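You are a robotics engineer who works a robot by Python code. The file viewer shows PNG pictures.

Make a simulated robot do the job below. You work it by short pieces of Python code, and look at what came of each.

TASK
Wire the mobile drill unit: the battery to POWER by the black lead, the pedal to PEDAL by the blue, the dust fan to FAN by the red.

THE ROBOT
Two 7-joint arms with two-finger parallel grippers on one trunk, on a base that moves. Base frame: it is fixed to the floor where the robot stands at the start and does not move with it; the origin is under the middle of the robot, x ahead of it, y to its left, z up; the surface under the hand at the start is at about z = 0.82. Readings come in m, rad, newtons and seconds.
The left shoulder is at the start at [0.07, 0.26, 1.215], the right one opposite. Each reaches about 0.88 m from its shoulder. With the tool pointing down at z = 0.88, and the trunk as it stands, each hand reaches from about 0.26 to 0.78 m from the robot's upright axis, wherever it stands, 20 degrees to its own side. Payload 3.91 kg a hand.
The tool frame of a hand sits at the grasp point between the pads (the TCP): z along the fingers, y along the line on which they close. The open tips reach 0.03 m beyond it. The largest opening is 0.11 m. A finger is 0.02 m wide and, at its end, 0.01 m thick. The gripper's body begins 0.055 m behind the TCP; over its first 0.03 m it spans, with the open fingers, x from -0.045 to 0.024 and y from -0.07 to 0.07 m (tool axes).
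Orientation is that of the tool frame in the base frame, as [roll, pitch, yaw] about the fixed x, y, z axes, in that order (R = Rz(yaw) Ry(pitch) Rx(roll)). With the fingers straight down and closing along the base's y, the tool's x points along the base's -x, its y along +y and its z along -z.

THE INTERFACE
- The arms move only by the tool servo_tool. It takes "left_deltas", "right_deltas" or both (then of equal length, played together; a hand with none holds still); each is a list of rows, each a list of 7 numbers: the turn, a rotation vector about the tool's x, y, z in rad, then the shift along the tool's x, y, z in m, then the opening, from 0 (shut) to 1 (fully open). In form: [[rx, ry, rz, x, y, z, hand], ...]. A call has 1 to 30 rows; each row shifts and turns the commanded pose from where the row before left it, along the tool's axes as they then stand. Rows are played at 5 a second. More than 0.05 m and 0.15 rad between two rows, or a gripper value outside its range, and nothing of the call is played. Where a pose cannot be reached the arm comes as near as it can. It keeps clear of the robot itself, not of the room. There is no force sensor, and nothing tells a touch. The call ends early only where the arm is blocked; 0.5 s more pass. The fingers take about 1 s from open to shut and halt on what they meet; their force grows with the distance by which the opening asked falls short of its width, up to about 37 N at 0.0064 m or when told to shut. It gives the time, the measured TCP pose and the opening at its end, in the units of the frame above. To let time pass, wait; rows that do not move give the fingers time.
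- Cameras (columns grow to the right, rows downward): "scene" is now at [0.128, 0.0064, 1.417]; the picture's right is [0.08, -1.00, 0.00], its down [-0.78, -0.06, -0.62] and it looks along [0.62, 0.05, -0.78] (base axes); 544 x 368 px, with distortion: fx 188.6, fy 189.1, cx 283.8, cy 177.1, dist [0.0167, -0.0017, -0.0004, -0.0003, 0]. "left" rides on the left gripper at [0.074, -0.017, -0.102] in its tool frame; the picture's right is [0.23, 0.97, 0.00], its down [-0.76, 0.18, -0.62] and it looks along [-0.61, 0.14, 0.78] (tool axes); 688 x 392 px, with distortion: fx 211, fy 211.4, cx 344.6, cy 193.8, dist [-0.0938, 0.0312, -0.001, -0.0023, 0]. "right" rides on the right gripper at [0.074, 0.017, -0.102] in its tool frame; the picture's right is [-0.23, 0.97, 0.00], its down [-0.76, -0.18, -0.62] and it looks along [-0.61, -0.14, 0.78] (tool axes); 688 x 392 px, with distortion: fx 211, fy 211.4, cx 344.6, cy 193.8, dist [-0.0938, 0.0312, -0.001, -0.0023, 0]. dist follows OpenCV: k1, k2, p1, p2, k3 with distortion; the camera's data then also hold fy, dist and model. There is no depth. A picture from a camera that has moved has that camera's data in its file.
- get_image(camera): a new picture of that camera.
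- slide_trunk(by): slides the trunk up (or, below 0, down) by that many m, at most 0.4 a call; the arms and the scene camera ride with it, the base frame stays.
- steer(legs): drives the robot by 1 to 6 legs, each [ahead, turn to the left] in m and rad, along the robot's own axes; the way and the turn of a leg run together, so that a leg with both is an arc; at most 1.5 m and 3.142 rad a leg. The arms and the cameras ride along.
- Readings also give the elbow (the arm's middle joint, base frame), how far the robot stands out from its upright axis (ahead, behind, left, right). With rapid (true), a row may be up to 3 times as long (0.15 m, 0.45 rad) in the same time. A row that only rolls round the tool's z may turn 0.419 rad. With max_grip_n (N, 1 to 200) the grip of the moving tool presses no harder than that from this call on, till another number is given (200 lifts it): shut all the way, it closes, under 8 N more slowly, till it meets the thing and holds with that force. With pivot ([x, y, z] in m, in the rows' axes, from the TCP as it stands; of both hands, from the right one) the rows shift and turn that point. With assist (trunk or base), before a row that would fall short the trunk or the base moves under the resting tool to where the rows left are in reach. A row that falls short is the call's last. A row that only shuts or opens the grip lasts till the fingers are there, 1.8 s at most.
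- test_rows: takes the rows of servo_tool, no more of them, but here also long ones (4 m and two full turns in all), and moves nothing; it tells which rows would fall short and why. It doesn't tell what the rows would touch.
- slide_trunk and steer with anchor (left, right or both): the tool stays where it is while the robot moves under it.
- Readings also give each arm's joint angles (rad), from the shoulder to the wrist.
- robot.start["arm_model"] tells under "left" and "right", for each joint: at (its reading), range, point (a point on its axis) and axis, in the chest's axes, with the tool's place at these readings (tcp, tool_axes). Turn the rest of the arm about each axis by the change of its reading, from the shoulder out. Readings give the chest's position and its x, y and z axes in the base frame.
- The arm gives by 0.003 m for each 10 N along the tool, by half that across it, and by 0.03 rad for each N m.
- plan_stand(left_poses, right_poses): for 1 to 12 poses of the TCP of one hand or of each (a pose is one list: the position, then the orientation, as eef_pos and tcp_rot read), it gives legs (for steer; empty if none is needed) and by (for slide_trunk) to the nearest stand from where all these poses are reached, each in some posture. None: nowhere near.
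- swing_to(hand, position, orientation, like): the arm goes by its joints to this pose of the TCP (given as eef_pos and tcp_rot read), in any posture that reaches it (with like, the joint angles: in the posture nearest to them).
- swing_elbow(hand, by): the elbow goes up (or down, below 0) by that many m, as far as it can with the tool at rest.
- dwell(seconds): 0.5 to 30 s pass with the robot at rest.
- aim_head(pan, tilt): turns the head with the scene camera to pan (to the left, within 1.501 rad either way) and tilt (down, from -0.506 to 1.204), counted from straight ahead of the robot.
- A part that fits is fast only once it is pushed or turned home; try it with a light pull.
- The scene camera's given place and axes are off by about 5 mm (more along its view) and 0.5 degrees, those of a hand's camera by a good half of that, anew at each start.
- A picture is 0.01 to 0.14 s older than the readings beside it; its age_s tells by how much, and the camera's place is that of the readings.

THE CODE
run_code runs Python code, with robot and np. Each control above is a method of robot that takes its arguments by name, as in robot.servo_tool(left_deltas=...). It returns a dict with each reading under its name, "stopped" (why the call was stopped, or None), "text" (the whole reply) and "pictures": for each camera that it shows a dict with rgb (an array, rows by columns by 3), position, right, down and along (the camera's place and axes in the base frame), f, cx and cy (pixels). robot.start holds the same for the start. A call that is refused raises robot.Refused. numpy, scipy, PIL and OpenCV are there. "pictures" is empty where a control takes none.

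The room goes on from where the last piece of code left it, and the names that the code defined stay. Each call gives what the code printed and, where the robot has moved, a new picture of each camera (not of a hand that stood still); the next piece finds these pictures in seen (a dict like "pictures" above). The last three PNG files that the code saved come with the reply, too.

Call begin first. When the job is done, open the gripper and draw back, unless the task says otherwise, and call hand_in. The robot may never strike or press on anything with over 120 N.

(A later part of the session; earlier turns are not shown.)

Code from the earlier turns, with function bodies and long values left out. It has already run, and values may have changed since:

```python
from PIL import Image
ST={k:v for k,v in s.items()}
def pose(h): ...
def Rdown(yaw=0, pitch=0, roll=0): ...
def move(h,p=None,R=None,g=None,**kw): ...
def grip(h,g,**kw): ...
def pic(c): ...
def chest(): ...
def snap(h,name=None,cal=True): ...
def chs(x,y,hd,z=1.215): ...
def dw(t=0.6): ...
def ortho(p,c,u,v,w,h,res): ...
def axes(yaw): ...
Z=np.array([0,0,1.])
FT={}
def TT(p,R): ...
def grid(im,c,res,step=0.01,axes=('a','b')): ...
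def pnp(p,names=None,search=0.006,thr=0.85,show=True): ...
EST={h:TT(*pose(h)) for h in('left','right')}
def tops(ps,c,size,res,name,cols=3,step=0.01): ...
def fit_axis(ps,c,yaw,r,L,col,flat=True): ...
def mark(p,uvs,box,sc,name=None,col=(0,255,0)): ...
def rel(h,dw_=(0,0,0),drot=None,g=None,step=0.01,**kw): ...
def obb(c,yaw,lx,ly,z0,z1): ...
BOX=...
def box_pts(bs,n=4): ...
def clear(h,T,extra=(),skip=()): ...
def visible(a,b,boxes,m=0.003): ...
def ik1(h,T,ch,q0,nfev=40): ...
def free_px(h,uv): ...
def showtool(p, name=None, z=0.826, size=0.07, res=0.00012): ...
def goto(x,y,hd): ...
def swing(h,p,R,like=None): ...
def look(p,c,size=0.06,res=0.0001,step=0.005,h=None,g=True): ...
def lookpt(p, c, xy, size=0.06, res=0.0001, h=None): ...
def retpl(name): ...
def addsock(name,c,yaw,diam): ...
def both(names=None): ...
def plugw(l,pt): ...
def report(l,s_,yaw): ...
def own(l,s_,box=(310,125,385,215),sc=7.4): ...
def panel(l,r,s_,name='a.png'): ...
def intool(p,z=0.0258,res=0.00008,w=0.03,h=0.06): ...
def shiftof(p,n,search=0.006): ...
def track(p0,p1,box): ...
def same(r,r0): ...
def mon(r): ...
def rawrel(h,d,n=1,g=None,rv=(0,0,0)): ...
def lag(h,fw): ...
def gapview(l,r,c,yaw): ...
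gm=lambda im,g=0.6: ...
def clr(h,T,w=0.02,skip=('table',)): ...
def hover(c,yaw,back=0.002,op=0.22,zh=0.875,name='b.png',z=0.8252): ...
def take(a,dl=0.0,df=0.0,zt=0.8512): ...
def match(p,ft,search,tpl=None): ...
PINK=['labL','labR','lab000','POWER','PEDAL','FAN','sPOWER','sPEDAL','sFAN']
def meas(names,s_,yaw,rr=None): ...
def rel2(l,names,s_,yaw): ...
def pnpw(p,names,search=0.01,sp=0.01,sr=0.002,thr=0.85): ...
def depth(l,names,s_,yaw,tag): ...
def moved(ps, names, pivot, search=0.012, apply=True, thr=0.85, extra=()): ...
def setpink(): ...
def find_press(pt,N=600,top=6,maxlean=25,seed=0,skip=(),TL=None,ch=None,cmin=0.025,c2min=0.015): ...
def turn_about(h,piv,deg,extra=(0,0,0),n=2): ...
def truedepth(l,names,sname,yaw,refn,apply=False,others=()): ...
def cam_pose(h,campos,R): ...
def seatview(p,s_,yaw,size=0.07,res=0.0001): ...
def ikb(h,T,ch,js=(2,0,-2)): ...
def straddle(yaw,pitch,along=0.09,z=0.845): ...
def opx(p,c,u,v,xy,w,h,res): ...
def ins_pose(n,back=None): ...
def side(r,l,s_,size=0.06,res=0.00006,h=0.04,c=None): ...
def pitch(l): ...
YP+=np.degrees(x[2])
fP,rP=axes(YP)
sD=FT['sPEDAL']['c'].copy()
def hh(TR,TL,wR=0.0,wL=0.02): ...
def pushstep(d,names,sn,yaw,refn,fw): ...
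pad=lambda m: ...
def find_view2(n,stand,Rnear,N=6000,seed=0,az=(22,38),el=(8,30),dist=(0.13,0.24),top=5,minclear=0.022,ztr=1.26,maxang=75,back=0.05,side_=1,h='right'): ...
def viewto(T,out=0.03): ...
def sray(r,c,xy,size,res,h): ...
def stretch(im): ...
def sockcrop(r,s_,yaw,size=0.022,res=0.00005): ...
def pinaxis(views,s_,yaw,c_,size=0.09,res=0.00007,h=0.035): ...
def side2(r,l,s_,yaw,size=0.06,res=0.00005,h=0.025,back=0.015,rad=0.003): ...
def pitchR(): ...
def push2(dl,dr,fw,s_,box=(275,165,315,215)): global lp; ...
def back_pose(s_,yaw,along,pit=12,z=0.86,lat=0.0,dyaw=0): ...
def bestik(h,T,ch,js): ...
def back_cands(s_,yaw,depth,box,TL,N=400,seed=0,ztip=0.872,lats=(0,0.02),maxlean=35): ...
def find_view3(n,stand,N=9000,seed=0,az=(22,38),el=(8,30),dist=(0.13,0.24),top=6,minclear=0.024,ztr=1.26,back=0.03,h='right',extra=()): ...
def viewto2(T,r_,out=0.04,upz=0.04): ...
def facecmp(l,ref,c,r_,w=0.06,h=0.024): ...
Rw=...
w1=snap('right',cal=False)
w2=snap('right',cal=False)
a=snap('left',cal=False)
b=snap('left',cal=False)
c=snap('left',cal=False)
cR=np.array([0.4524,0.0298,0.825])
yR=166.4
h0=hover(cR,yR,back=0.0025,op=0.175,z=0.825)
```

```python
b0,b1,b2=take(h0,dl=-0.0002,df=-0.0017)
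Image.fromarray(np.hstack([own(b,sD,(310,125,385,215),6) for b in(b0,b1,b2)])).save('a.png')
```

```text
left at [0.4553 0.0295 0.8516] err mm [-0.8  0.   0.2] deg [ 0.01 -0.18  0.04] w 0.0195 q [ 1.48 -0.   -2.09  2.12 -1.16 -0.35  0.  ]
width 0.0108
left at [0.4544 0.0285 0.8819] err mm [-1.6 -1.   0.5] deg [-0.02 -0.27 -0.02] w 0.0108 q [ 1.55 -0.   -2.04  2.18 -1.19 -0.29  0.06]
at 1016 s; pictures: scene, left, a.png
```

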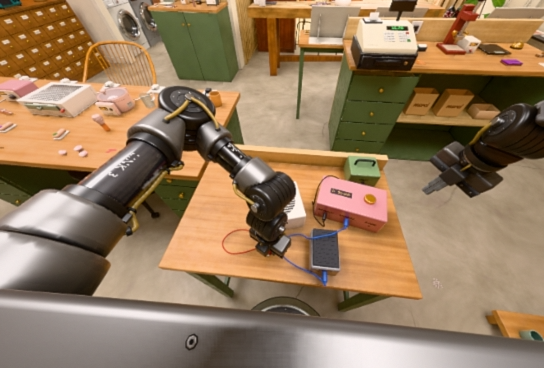

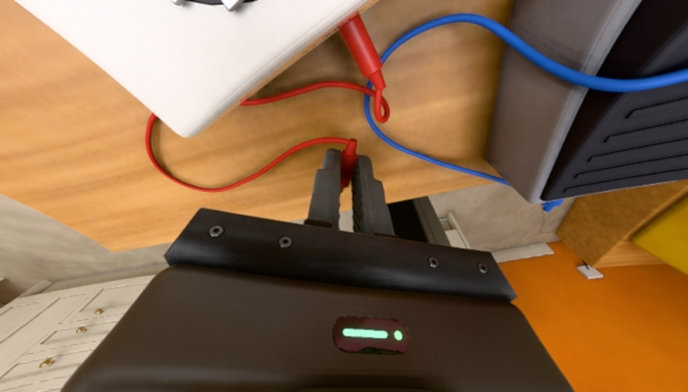

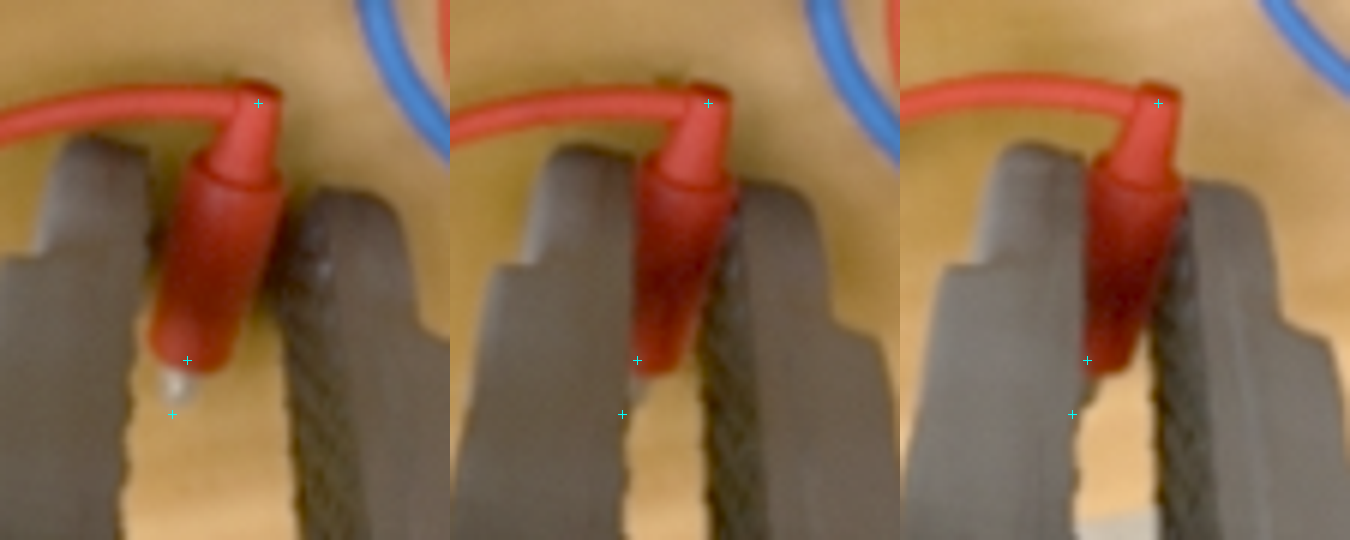

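```python
PT={'tip':np.array([-0.0243,0,0.026]),'front':np.array([-0.0153,0,0.026]),'tail':np.array([0.0205,0,0.026])}
move('left',[0.45,0.04,0.98],None,step=0.015)
move('left',[0.46,0.03,1.08],Rdown(130),step=0.015,rstep=0.08);p1=pic('scene')
move('left',[0.47,0.02,1.10],Rdown(40),step=0.015,rstep=0.08);dw();p2=pic('scene')
Image.fromarray(np.hstack([mark(p,[],(200,170,350,300),5) for p in(p1,p2)])).save('a.png')
```

```text
left at [0.4486 0.0397 0.9806] err mm [-1.4 -0.3  0.6] deg [-0.17 -0.09  0.04] w 0.0108 q [ 1.77  0.04 -1.9   2.37 -1.21 -0.09  0.21]
left at [0.4604 0.0296 1.081 ] err mm [ 0.4 -0.4  1. ] deg [-0.19 -0.04 -0.25] w 0.0108 q [ 2.    0.09 -1.69  2.37 -1.2   0.24 -0.42]
left at [0.4706 0.0203 1.1001] err mm [0.6 0.3 0.1] deg [ 0.14 -0.03 -0.09] w 0.0108 q [ 2.04  0.09 -1.65  2.31 -1.22  0.32 -2.02]
at 1025 s; pictures: scene, left, a.png
```

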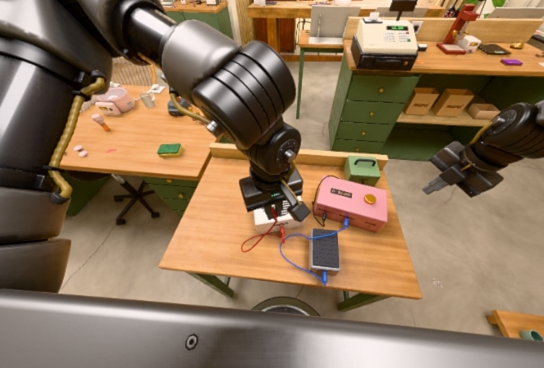

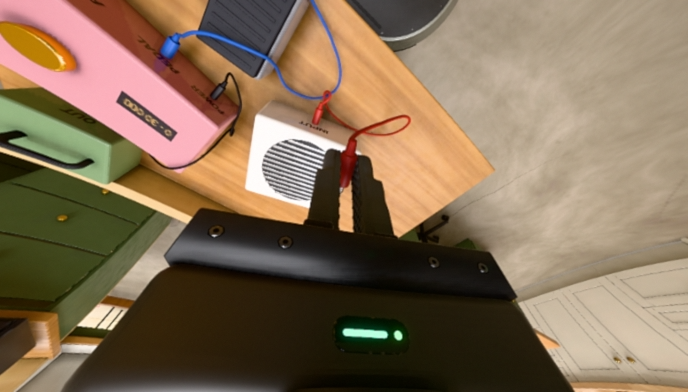

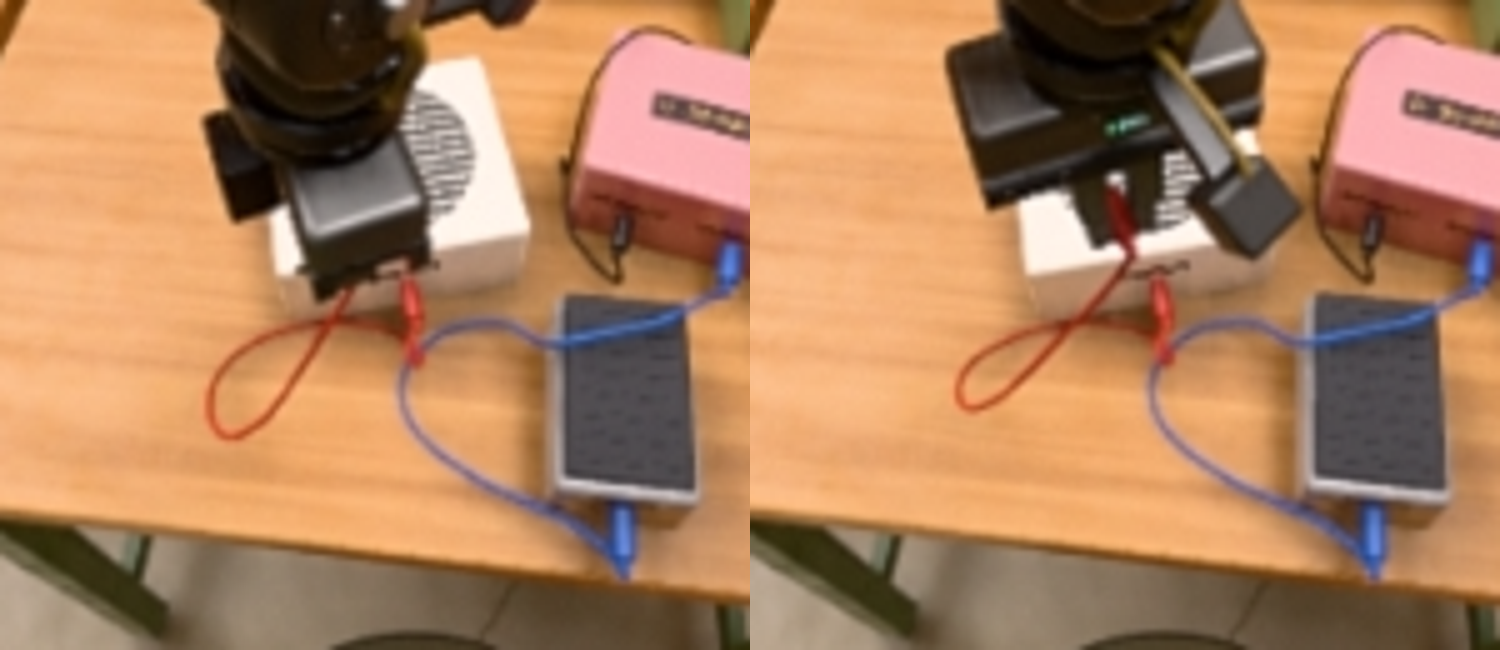

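```python
sF=FT['sFAN']['c'].copy();print(sF,YP,BOX['bat'],BOX['pink'])
TinsF=TT(sF-fP*0.015+Z*0.026,Rdown(YP));TpreF=TT(sF-fP*0.042+Z*0.026,Rdown(YP))
BOX['bplug']=obb(np.array([0.8275,-0.217,0])-axes(14)[0]*0.025,14,0.05,0.02,0.84,0.872)
cbF=back_cands(sF,YP,0.129,'pink',TinsF,N=1500,seed=2,lats=(0.0,0.022),ztip=0.885,maxlean=25);print(len(cbF))
for st in[(0.198,-0.098,-14),(0.198,-0.098,-20),(0.21,-0.14,-14),(0.2,-0.15,-20)]:
    ch=chs(*st,z=1.26);rs=[]
    for T in cbF[:50]:
        yw=np.degrees(np.arctan2(-T[1,0],-T[0,0]))%360
        m,q=ik1('right',T,ch,[1.6,0.0,-2,1.1,-1.1,0.3,np.clip(np.radians(160-yw),-2.8,2.8)],25);rs.append((m,yw,q,T))
    rs.sort(key=lambda z:-z[0]);print(st,[(round(m,2),round(q[6],2)) for m,q in(bestik('left',TinsF,ch,(-2.4,)),bestik('left',TpreF,ch,(-2.4,)))])
    for m,yw,q,T in rs[:2]: print('  ',round(m,2),round(yw),np.round(T[:3,2],2),np.round(q,2),clr('right',T,0))
```

```text
[ 0.6404 -0.2534  0.8594] 2.0560651810446293 (array([[ 0.9703, -0.2419,  0.    ,  0.875 ],
       [ 0.2419,  0.9703,  0.    , -0.2049],
       [ 0.    ,  0.    ,  1.    ,  0.8625],
       [ 0.    ,  0.    ,  0.    ,  1.    ]]), array([0.049 , 0.051 , 0.0425])) (array([[ 0.9994, -0.0359,  0.    ,  0.7023],
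       [ 0.0359,  0.9994,  0.    , -0.1764],
       [ 0.    ,  0.    ,  1.    ,  0.8675],
       [ 0.    ,  0.    ,  0.    ,  1.    ]]), array([0.0645, 0.114 , 0.0475]))
60
(0.198, -0.098, -14) [(np.float64(0.2), np.float64(-2.71)), (np.float64(0.18), np.float64(-2.63))]
   0.41 192 [-0.09  0.38 -0.92] [ 1.54  0.01 -2.02  0.87 -0.99  0.62 -1.03] {'pink': -0.1, 'bplug': 21.9}
   0.4 190 [-0.11  0.4  -0.91] [ 1.54  0.   -2.05  0.84 -0.98  0.67 -0.98] {'pink': -0.1, 'bplug': 23.2}
(0.198, -0.098, -20) [(np.float64(0.32), np.float64(-2.62)), (np.float64(0.3), np.float64(-2.54))]
   0.19 192 [-0.09  0.38 -0.92] [ 1.55 -0.22 -2.27  0.66 -0.83  0.87 -0.96] {'pink': -0.1, 'bplug': 21.9}
   0.18 190 [-0.11  0.4  -0.91] [ 1.55 -0.22 -2.31  0.64 -0.78  0.93 -0.87] {'pink': -0.1, 'bplug': 23.2}
(0.21, -0.14, -14) [(np.float64(0.29), np.float64(-2.64)), (np.float64(0.27), np.float64(-2.56))]
   0.38 192 [-0.09  0.38 -0.92] [ 1.53 -0.02 -1.96  0.94 -0.99  0.53 -0.94] {'pink': -0.1, 'bplug': 21.9}
   0.38 190 [-0.11  0.4  -0.91] [ 1.53 -0.02 -1.98  0.92 -0.99  0.58 -0.9 ] {'pink': -0.1, 'bplug': 23.2}
(0.2, -0.15, -20) [(np.float64(0.42), np.float64(-2.59)), (np.float64(0.41), np.float64(-2.5))]
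   0.11 192 [-0.09  0.38 -0.92] [ 1.55 -0.3  -2.27  0.66 -0.8   0.85 -0.86] {'pink': -0.1, 'bplug': 21.9}
   0.11 190 [-0.11  0.4  -0.91] [ 1.54 -0.3  -2.3   0.64 -0.75  0.9  -0.77] {'pink': -0.1, 'bplug': 23.2}
at 1025 s; pictures: none, as the robot has not moved
```

```python
move('left',[0.46,0.09,1.04],Rdown(40),step=0.015)
goto(0.21,-0.14,-14);print(ST['robot x, y, heading'],pose('left')[0],pose('right')[0])
stand=(ST['robot x, y, heading'][0],ST['robot x, y, heading'][1],np.degrees(ST['robot x, y, heading'][2]))
p2=pic('scene');Image.fromarray(mark(p2,[],(170,150,360,310),5)).save('a.png')
```

```text
left at [0.4603 0.0919 1.0403] err mm [0.3 1.9 0.3] deg [ 0.14 -0.03  0.03] w 0.0108 q [ 1.95  0.24 -1.84  2.44 -1.18  0.11 -2.11]
[[0, -0.8770090900894578], [0.05787054518492115, 0], [0, 0.3666629948102518]]
base [0.2064, -0.1394, -0.238]
[0.2064, -0.1394, -0.238] [ 0.5666 -0.1083  1.0406] [ 0.5564 -0.5901  1.0802]
at 1032 s; pictures: scene, right, left, a.png
```

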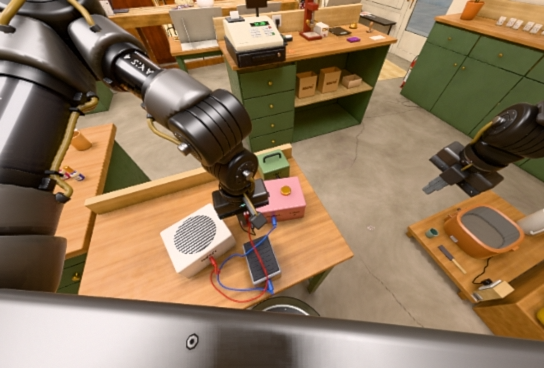

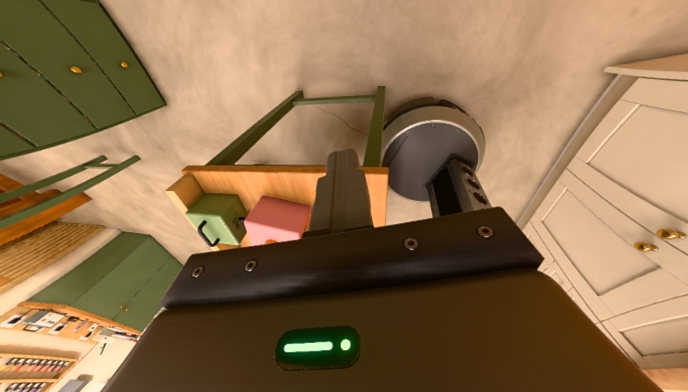

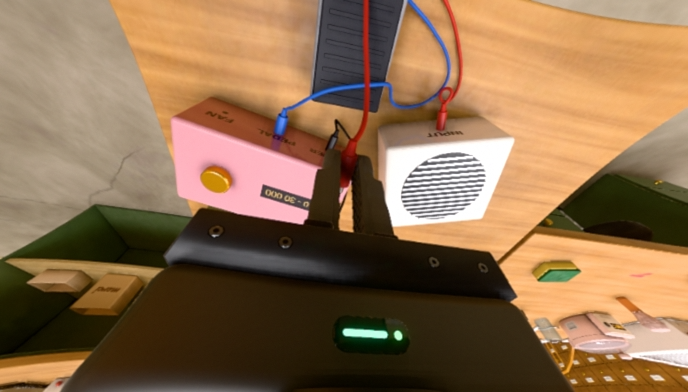

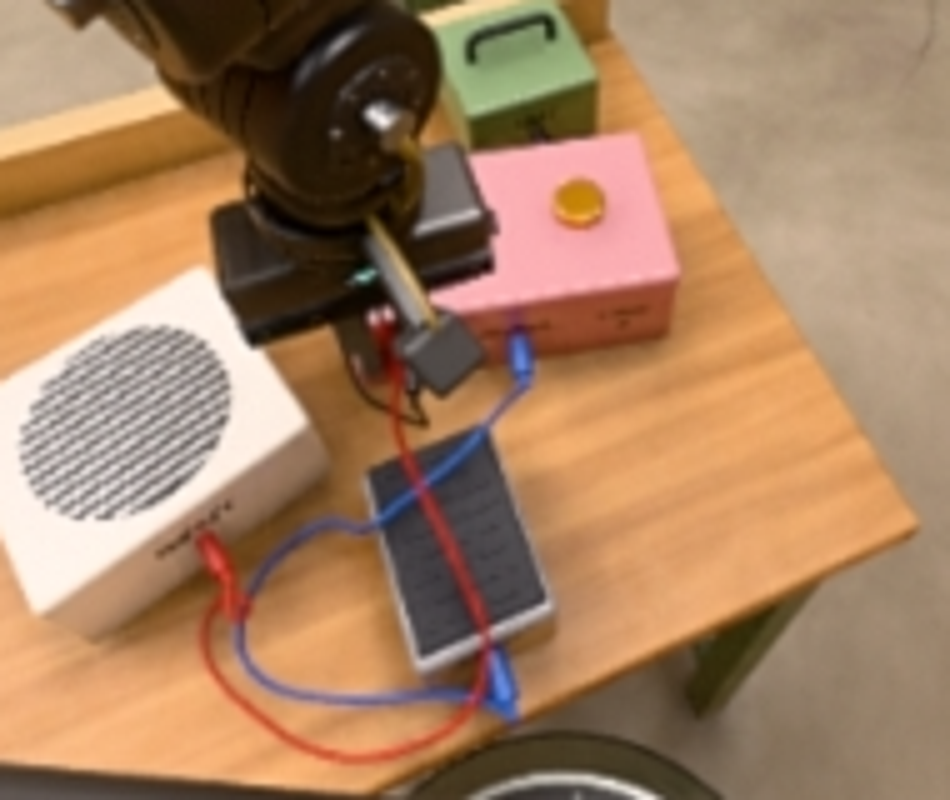

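```python
pre=sF-fP*0.042+Z*0.026
move('left',[0.60,-0.20,1.02],Rdown(YP),step=0.012);p1=pic('scene')
move('left',pre+Z*0.07,Rdown(YP),step=0.012);dw();p2=pic('scene');l1=snap('left',cal=False)
Image.fromarray(np.hstack([mark(p,[],(190,170,340,310),5.5) for p in(p1,p2)])).save('a.png')
loF=find_view3('FAN',stand,az=(14,32),el=(3,14),dist=(0.15,0.25),top=4)
hiF=find_view3('FAN',stand,az=(14,40),el=(33,46),dist=(0.15,0.26),top=4)
```

```text
left at [ 0.6004 -0.201   1.0202] err mm [ 0.4 -1.   0.2] deg [-0.04  0.11 -0.07] w 0.0108 q [ 1.87  0.06 -1.85  2.07 -1.2   0.15 -2.45]
left at [ 0.5995 -0.2552  0.9546] err mm [ 1.  -0.3 -0.8] deg [ 0.03  0.   -0.07] w 0.0108 q [ 1.74 -0.09 -1.93  1.84 -1.17  0.06 -2.52]
d 0.191 az 22 el 5 clear 0.029 [453.  61.] p [ 0.6811 -0.3636  0.8813] z [ 0.5   0.76 -0.43] x [-0.62 -0.04 -0.79] m 0.77 [ 0.6   0.71 -0.98  1.74 -0.58  0.01  1.3 ]
d 0.197 az 29 el 9 clear 0.028 [420.  59.] p [ 0.6637 -0.3663  0.8777] z [ 0.44  0.77 -0.45] x [-0.8   0.11 -0.6 ] m 0.75 [ 0.6   0.73 -0.97  1.76 -0.64  0.04  1.6 ]
d 0.197 az 31 el 13 clear 0.029 [375.  57.] p [ 0.6569 -0.357   0.8965] z [ 0.42  0.83 -0.36] x [-0.8   0.14 -0.59] m 0.74 [ 0.59  0.74 -0.96  1.77 -0.61  0.14  1.63]
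d 0.199 az 24 el 12 clear 0.027 [333.  75.] p [ 0.6646 -0.3525  0.881 ] z [ 0.21  0.96 -0.16] x [-0.97  0.18 -0.17] m 0.73 [ 0.68  0.62 -1.04  1.41 -0.74  0.63  1.89]
838 candidates
d 0.188 az 23 el 37 clear 0.027 [307.  50.] p [ 0.6654 -0.3562  0.8803] z [ 0.36  0.81 -0.47] x [-0.71  0.56  0.42] m 0.29 [ 0.54  0.6  -0.71  1.69 -0.96  0.02  2.71]
d 0.188 az 16 el 40 clear 0.028 [486.  40.] p [ 0.5366 -0.3114  0.9104] z [-0.06  0.96 -0.27] x [0.66 0.24 0.71] m 0.64 [ 0.79  0.8  -1.33  1.87 -0.65  0.5  -1.79]
d 0.189 az 23 el 38 clear 0.027 [212.  80.] p [ 0.6876 -0.3496  0.9128] z [ 0.56  0.81 -0.18] x [-0.71  0.57  0.41] m 0.47 [ 0.31  0.45 -0.4   1.69 -0.88  0.08  2.53]
d 0.190 az 20 el 41 clear 0.025 [434.  48.] p [ 0.561  -0.3392  0.8718] z [-0.04  0.86 -0.51] x [0.19 0.51 0.84] m 0.69 [ 1.06  0.78 -1.67  1.82 -0.56  0.38 -2.27]
2243 candidates
at 1037 s; pictures: scene, left, a.png
```

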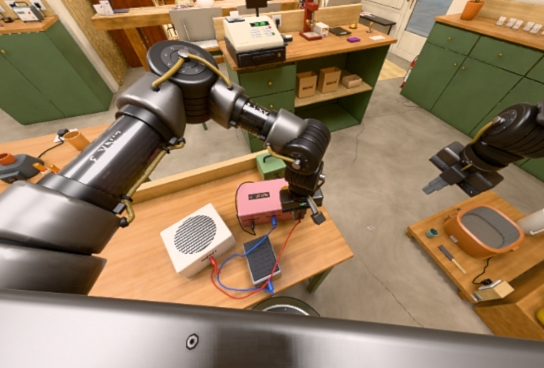

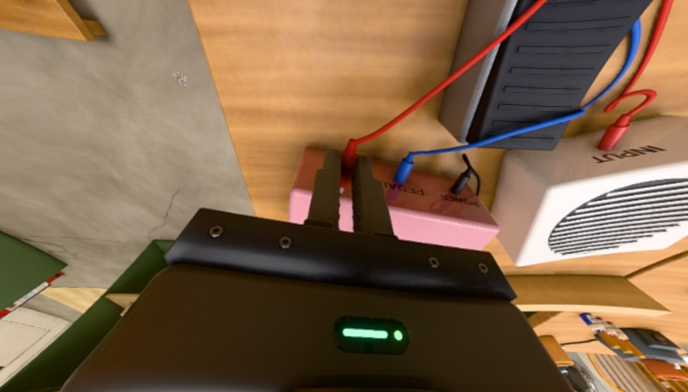

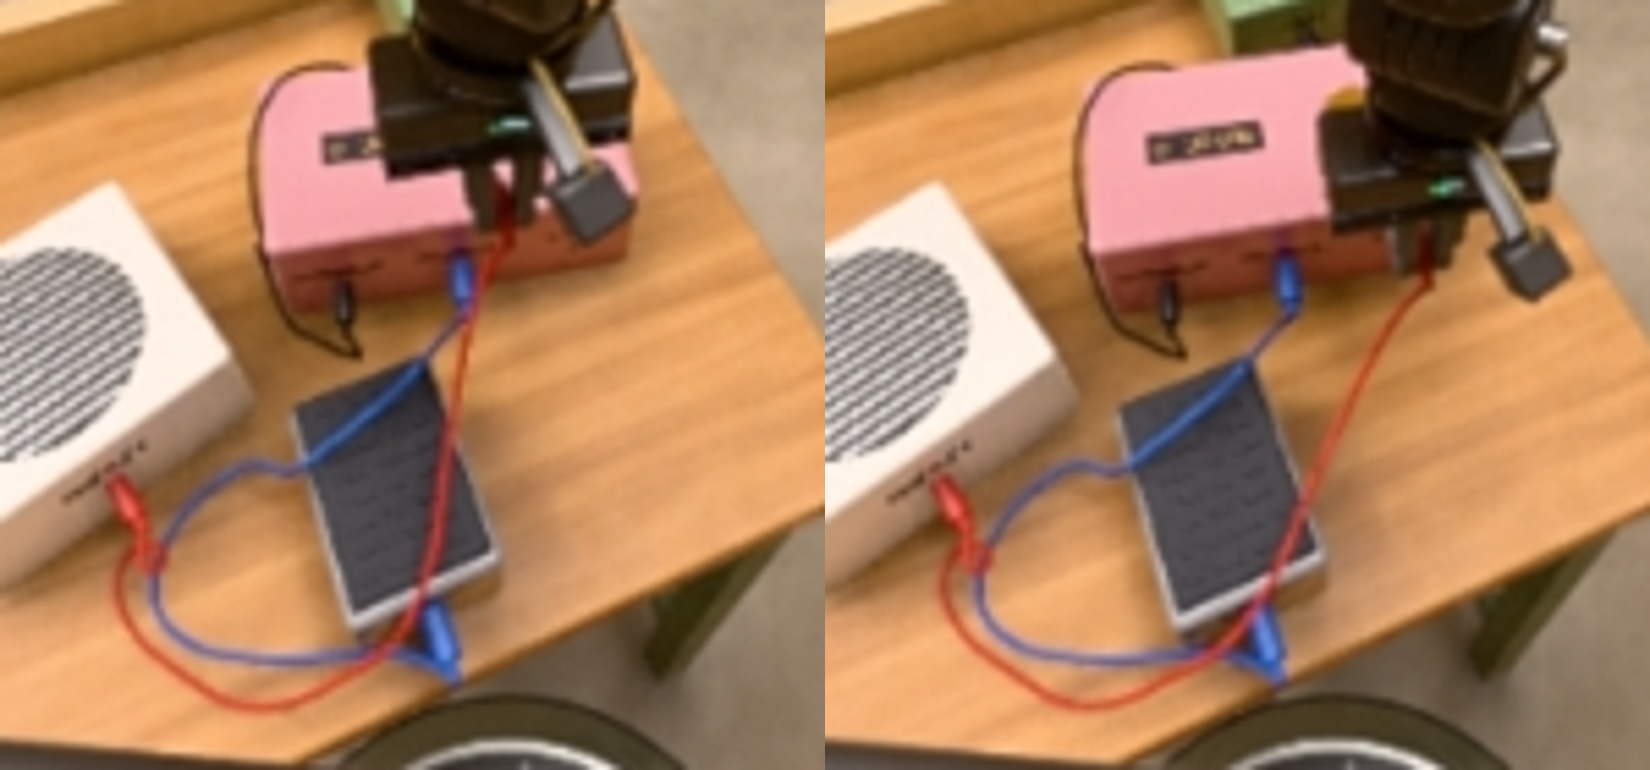

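```python
pnp(l1,None,0.004)
move('left',pre,None,step=0.012)
TloF=loF[1].copy();print(clr('right',TloF,0,skip=()))
move('right',[0.66,-0.52,1.0],TloF[:3,:3],rstep=0.14)
move('right',TloF[:3,3]+rP*0.06+Z*0.03,None);move('right',TloF[:3,3],None,step=0.015);dw()
rA=snap('right',cal=False);l=snap('left',cal=False);pnp(rA,['FAN','sFAN'],0.004);pnp(l,PINK,0.004);report(l,sF,YP)
A=side2(rA,l,sF,YP,size=0.06,res=0.00006,h=0.04,back=0.012,rad=0.00275);B=own(l,sF,(300,130,400,235),6)
H=max(A.shape[0],B.shape[0]);pad=lambda m:np.pad(m,((0,H-m.shape[0]),(0,0),(0,0)));Image.fromarray(np.hstack([pad(A),pad(B)])).save('a.png')
```

```text
no features
left at [ 0.5975 -0.2548  0.8866] err mm [-1.   0.1  1.2] deg [-0.04 -0.   -0.05] w 0.0108 q [ 1.6  -0.12 -2.03  1.75 -1.11 -0.05 -2.59]
{'table': 31.5}
right at [ 0.6599 -0.5201  1.0016] err mm [-0.1 -0.1  1.6] deg [ 0.13 -0.04  0.1 ] w 0.0 q [ 1.38  1.14 -1.79  1.82 -0.27  0.46  1.94]
right at [ 0.6663 -0.4261  0.9086] err mm [0.4 0.2 0.9] deg [0.01 0.04 0.12] w 0.0 q [ 1.18  0.92 -1.85  1.79 -0.08  0.23  1.87]
right at [ 0.663  -0.3652  0.8772] err mm [-0.7  1.1 -0.5] deg [0.   0.03 0.08] w 0.0 q [ 1.11  0.8  -1.86  1.8  -0.02  0.09  1.85]
pnp [('FAN', 0.89), ('sFAN', 0.99)] shift mm [-0.95  0.38 -0.33] mrad [ 0.3  0.1 -0. ] rms 0.07
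no features
tip rel socket mm: fwd -18.07 right 0.79 up 1.36 | tool yaw err -0.08 pitch -0.12
at 1046 s; pictures: scene, right, left, a.png
```

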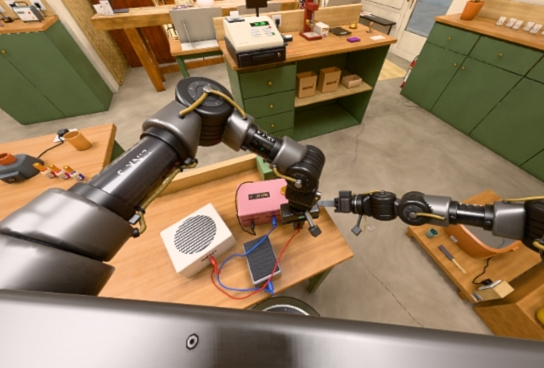

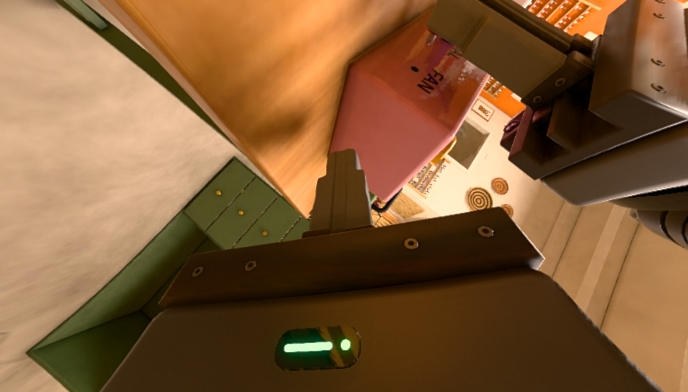

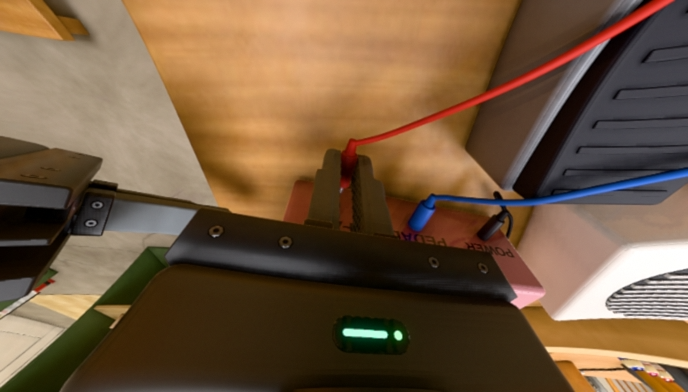

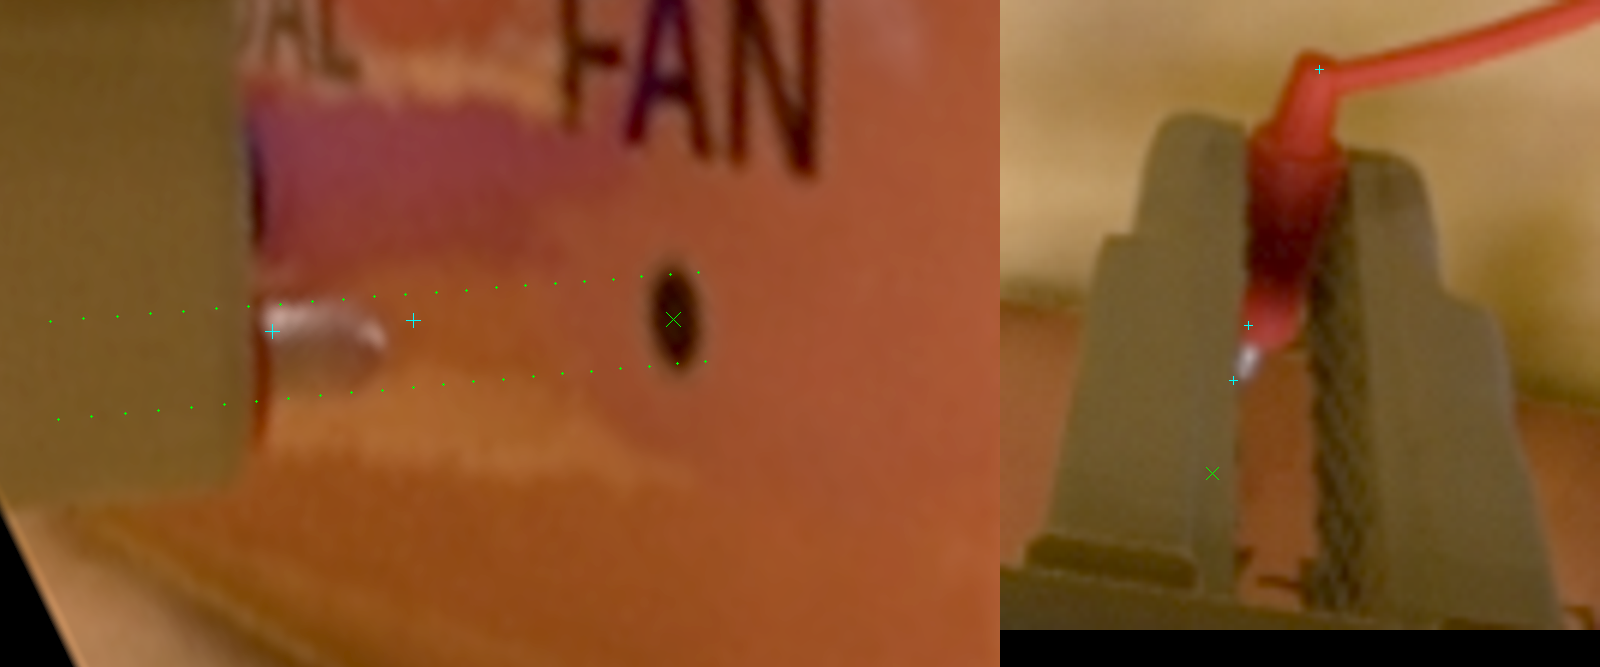

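```python
rawrel('left',fP*0.0145,3);dw()
l=snap('left',cal=False);r=same(snap('right',cal=False),rA);report(l,sF,YP)
imA=side2(r,l,sF,YP,size=0.05,res=0.00005,h=0.018,back=0.008,rad=0.00275)
ThiF=hiF[0].copy();rB=viewto2(ThiF,rP,0.04,0.03);pnp(rB,['FAN','sFAN'],0.004)
imB=side2(rB,l,sF,YP,size=0.05,res=0.00005,h=0.018,back=0.008,rad=0.00275)
Image.fromarray(np.vstack([imA,imB]+facecmp(l,rA,sF+Z*0.012,rP,0.06,0.034))).save('a.png')
```

```text
tip rel socket mm: fwd -3.31 right 1.42 up 0.24 | tool yaw err -0.09 pitch -0.09
right at [ 0.666  -0.3562  0.8816] err mm [0.6 0.  1.3] deg [0.04 0.03 0.06] w 0.0 q [ 0.98  0.78 -1.56  1.76 -0.31  0.16  2.98]
no features
at 1053 s; pictures: scene, right, left, a.png
```

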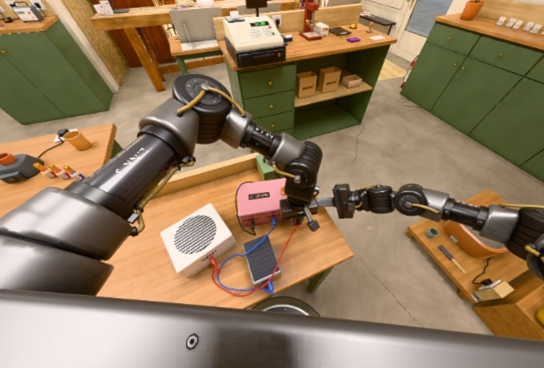

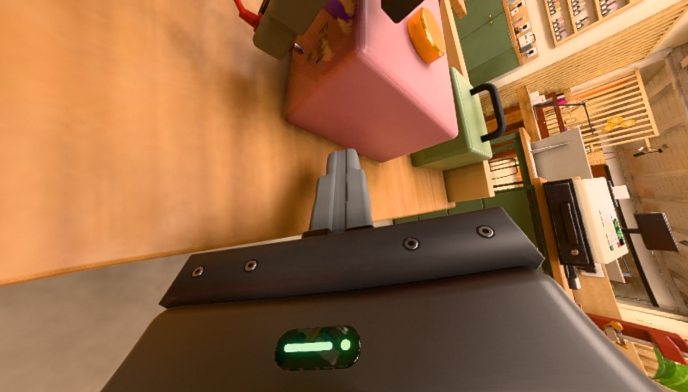

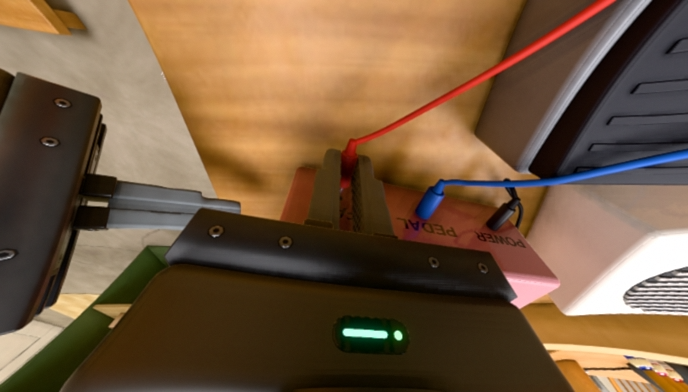

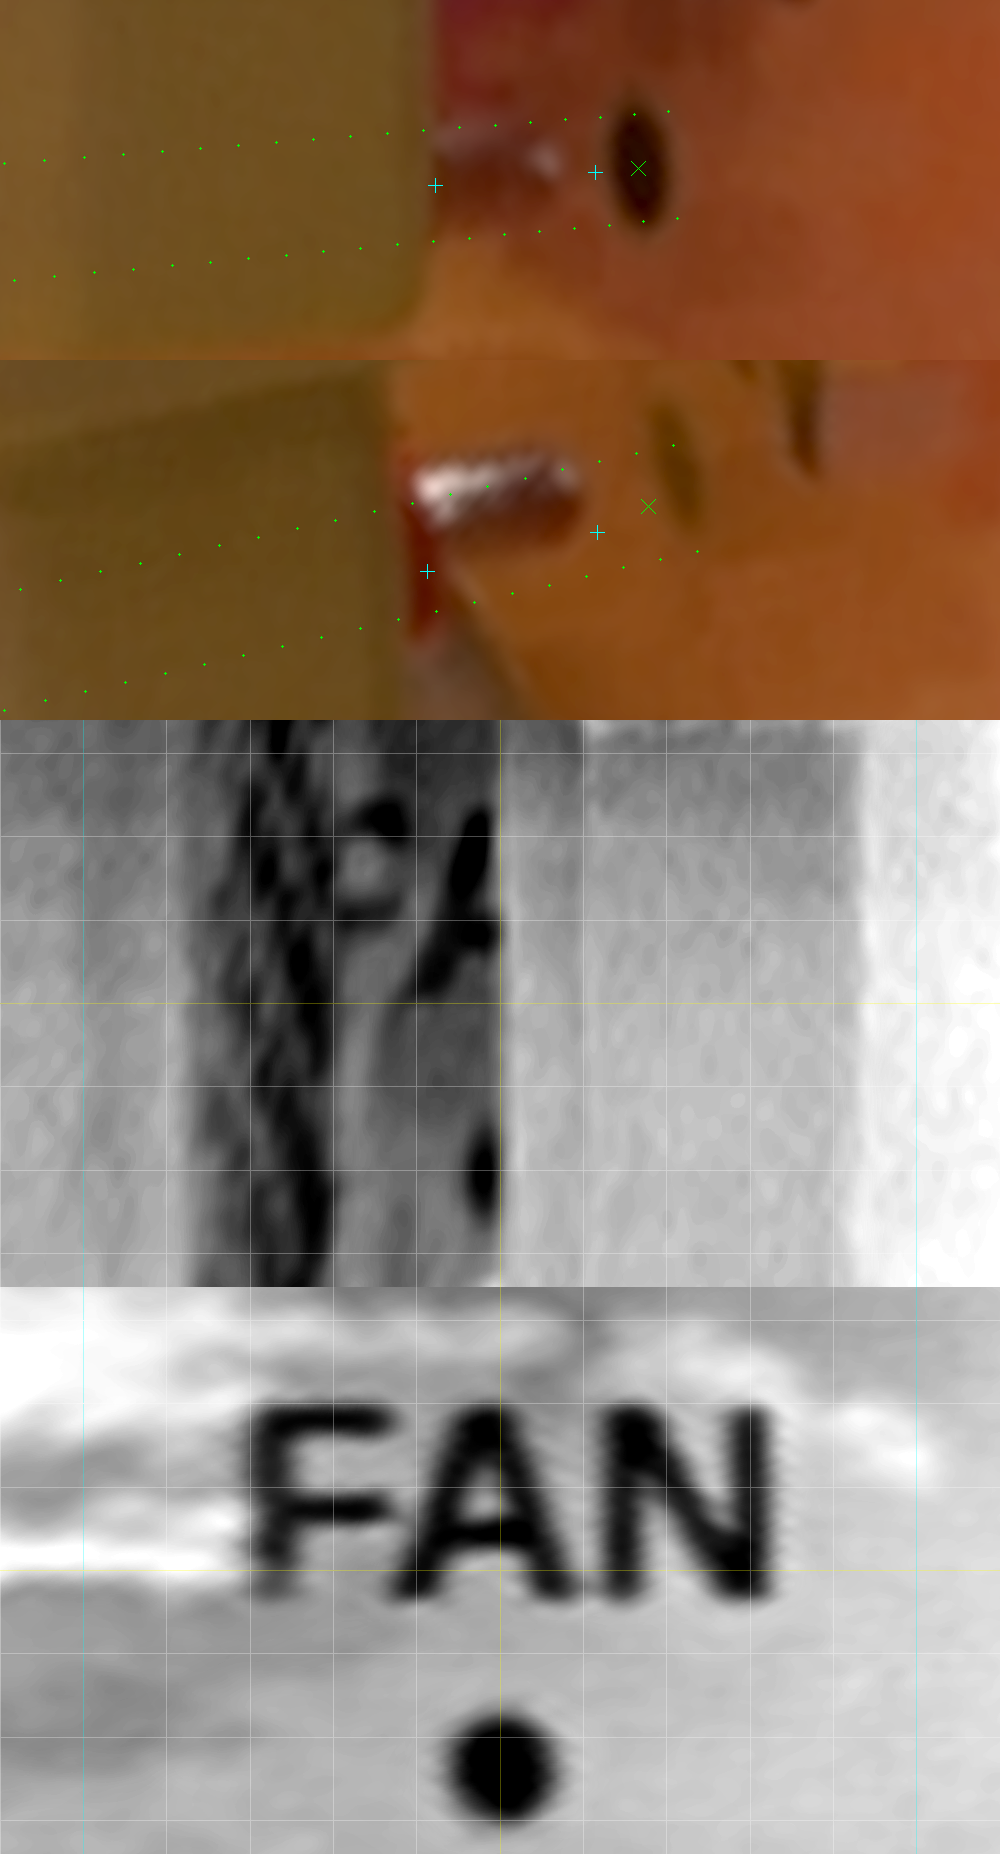

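```python
ims=[];ubox=(285,170,312,215);lp=l
for i,d in enumerate((0.0045,0.0025,0.0015)):
    rawrel('left',fP*d);dw(0.5)
    l=snap('left',cal=False);r=same(snap('right',cal=False),rB);report(l,sF,YP)
    print('pitch',round(pitch(l),2),'lag',lag('left',fP),'unit',track(rB,r,(280,80,460,150)))
    ims.append(side2(r,l,sF,YP,size=0.05,res=0.00005,h=0.018,back=0.008,rad=0.00275))
Image.fromarray(np.vstack(ims)).save('a.png')
```

```text
tip rel socket mm: fwd -0.48 right 0.06 up -0.15 | tool yaw err -0.02 pitch -0.14
pitch -0.14 lag 1.0 unit (-0.04, -0.03, 1.0)
tip rel socket mm: fwd 2.76 right 0.51 up 0.32 | tool yaw err -0.10 pitch -0.19
pitch -0.19 lag 0.6 unit (-0.07, 0.1, 1.0)
tip rel socket mm: fwd 3.44 right 0.33 up -0.43 | tool yaw err -0.17 pitch -0.32
pitch -0.32 lag 2.1 unit (-0.1, 0.23, 1.0)
at 1056 s; pictures: scene, left, a.png
```

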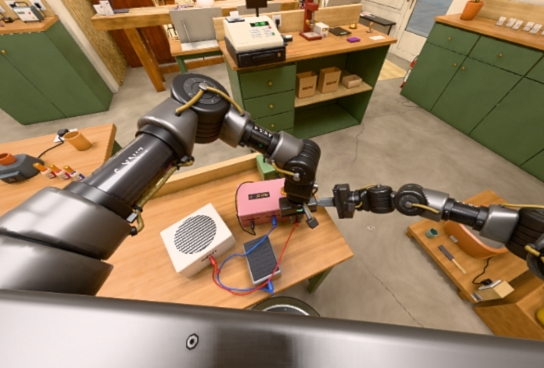

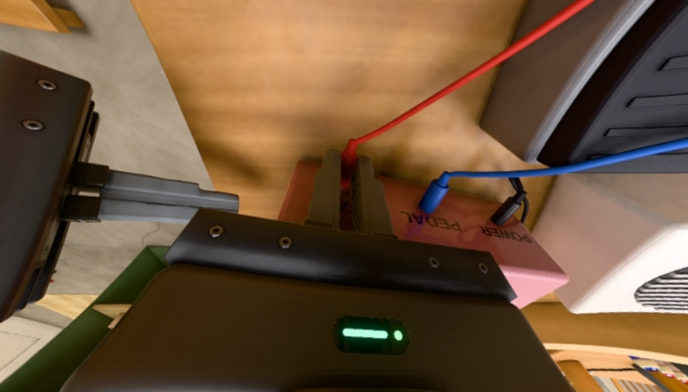

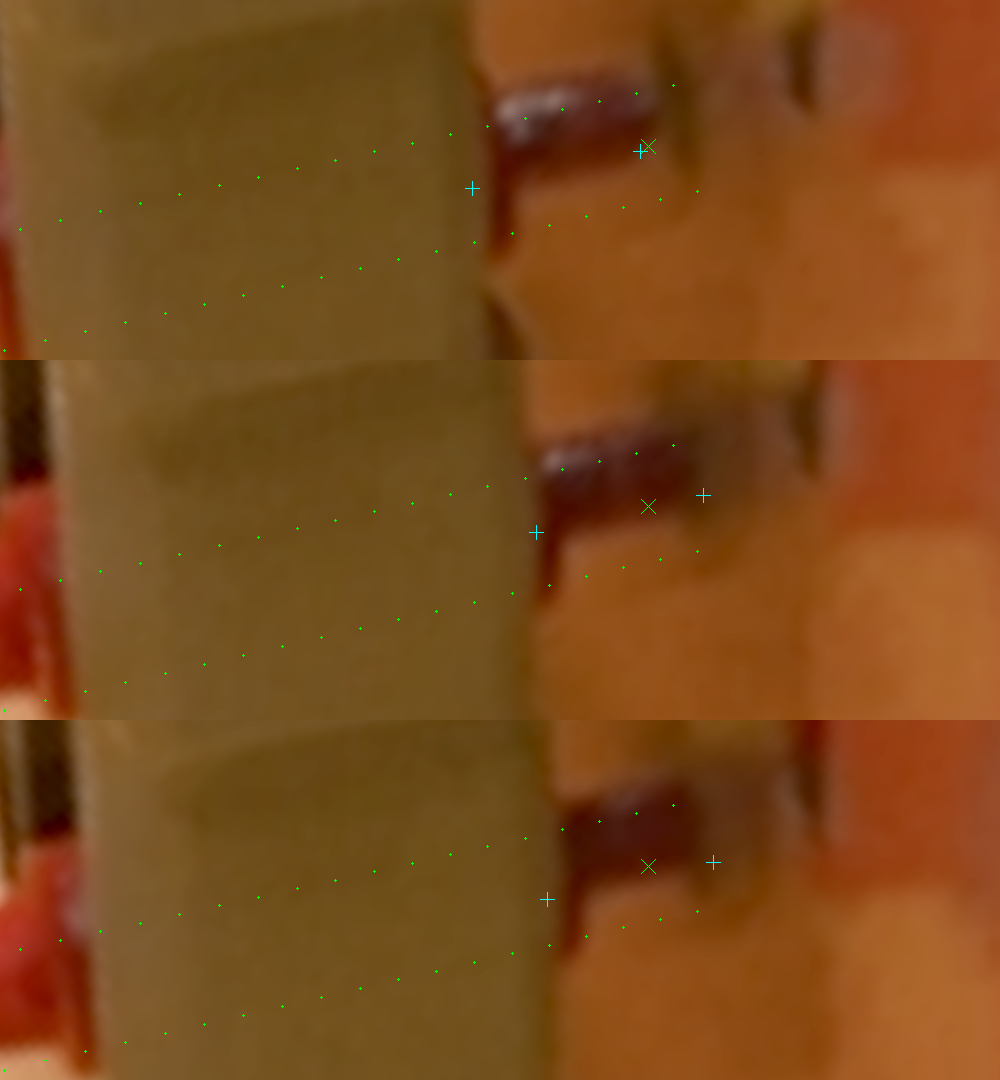

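```python
rs=[]
for T in cbF:
    yw=np.degrees(np.arctan2(-T[1,0],-T[0,0]))%360
    m,q=ik1('right',T,chest(),[1.6,0.0,-2,1.1,-1.1,0.3,np.clip(np.radians(160-yw),-2.8,2.8)],25);rs.append((m,yw,q,T))
rs=[x for x in rs if x[0]>0.2 and np.degrees(np.arcsin(-x[3][:3,2]@fP))>5]
for i,(m,yw,q,T) in enumerate(rs[:10]): print(i,round(m,2),round(yw),'lean f/r',round(np.degrees(np.arcsin(-T[:3,2]@fP))),round(np.degrees(np.arcsin(-T[:3,2]@rP))),'lat',round((T[:3,3]+T[:3,2]*0.03-sF)@rP*1e3),np.round(q,2),clr('right',T,0.0),round(hh(T,TinsF),3))
```

```text
0 0.31 202 lean f/r 8 23 lat 5 [ 1.54 -0.1  -2.09  0.82 -0.96  0.72 -1.09] {'pink': -0.1, 'bat': 38.1, 'bplug': 17.1} 0.044
1 0.39 178 lean f/r 5 25 lat 5 [ 1.52 -0.02 -1.96  0.93 -0.98  0.57 -0.66] {'pink': -0.1, 'bat': 39.1, 'bplug': 17.5} 0.053
2 0.22 176 lean f/r 8 12 lat 18 [ 1.59 -0.18 -2.18  0.81 -1.04  0.67 -0.6 ] {'pink': -0.1, 'bat': 38.8, 'bplug': 23.5} 0.056
3 0.32 182 lean f/r 9 24 lat 6 [ 1.54 -0.08 -2.07  0.83 -0.97  0.72 -0.72] {'pink': -0.1, 'bat': 39.0, 'bplug': 17.4} 0.061
4 0.39 190 lean f/r 5 24 lat 16 [ 1.53 -0.01 -1.97  0.93 -0.99  0.57 -0.89] {'pink': -0.1, 'bplug': 23.2} 0.049
5 0.21 200 lean f/r 8 14 lat 5 [ 1.58 -0.19 -2.17  0.8  -1.02  0.69 -1.01] {'pink': -0.1, 'bat': 38.5, 'bplug': 15.5} 0.044
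6 0.37 184 lean f/r 8 24 lat 19 [ 1.54 -0.03 -2.03  0.87 -0.98  0.67 -0.79] {'pink': -0.1, 'bplug': 25.6} 0.06
7 0.3 182 lean f/r 9 23 lat 8 [ 1.55 -0.11 -2.11  0.81 -0.97  0.74 -0.71] {'pink': -0.1, 'bat': 38.9, 'bplug': 17.9} 0.062
8 0.33 178 lean f/r 6 19 lat 14 [ 1.56 -0.07 -2.03  0.91 -1.02  0.57 -0.66] {'pink': -0.1, 'bplug': 21.3} 0.055
9 0.28 195 lean f/r 8 17 lat 19 [ 1.57 -0.12 -2.12  0.83 -1.01  0.68 -0.97] {'pink': -0.1, 'bplug': 24.0} 0.049
at 1056 s; pictures: none, as the robot has not moved
```

```python
TbF=rs[3][3].copy();Rb=TbF[:3,:3];pb=TbF[:3,3]
move('right',pose('right')[0]+rP*0.08+Z*0.06,None)
move('right',[0.68,-0.48,1.0],TloF[:3,:3],rstep=0.14)
move('right',[0.72,-0.46,1.05],Rdown(140,0,-10),rstep=0.14)
move('right',[0.79,-0.36,1.04],Rb,rstep=0.14)
move('right',pb+fP*0.012+Z*0.09,None)
move('right',pb+fP*0.011+Z*0.045,None,step=0.015);dw(0.5);v5=snap('right',cal=False)
ims=[grid(ortho(v5,np.r_[(sF+fP*0.129)[:2],z],rP,-fP,0.14,0.14,0.0002),0,0.0002,0.01) for z in(0.91,0.8195)];Image.fromarray(np.hstack(ims)).save('a.png')
```

```text
right at [ 0.6668 -0.4349  0.9445] err mm [-1.9  1.1  2.6] deg [0.03 0.02 0.04] w 0.0 q [ 1.03  0.95 -1.41  1.79 -0.49  0.31  3.01]
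right at [ 0.6807 -0.4809  0.9999] err mm [ 0.7 -0.9 -0.1] deg [ 0.21 -0.11 -0.23] w 0.0 q [ 1.17  1.05 -1.47  1.82 -0.42  0.34  1.92]
right at [ 0.7193 -0.4605  1.0484] err mm [-0.7 -0.5 -1.6] deg [-0.09  0.07  0.18] w 0.0 q [ 1.96  0.47 -2.09  1.7  -1.02  0.29  0.14]
right at [ 0.7909 -0.361   1.0391] err mm [ 0.9 -1.  -0.9] deg [-0.09  0.17 -0.05] w 0.0 q [ 1.84  0.1  -2.24  1.04 -0.87  0.96 -0.63]
right at [ 0.7991 -0.2648  1.0015] err mm [ 2.   1.3 -0.5] deg [-0.29  0.17  0.  ] w 0.0 q [ 1.74 -0.08 -2.18  0.93 -0.85  0.9  -0.53]
right at [ 0.7963 -0.2673  0.9559] err mm [ 0.2 -1.1 -1.1] deg [-0.09  0.01 -0.02] w 0.0 q [ 1.66 -0.09 -2.21  0.89 -0.81  0.85 -0.55]
at 1068 s; pictures: scene, right, a.png
```

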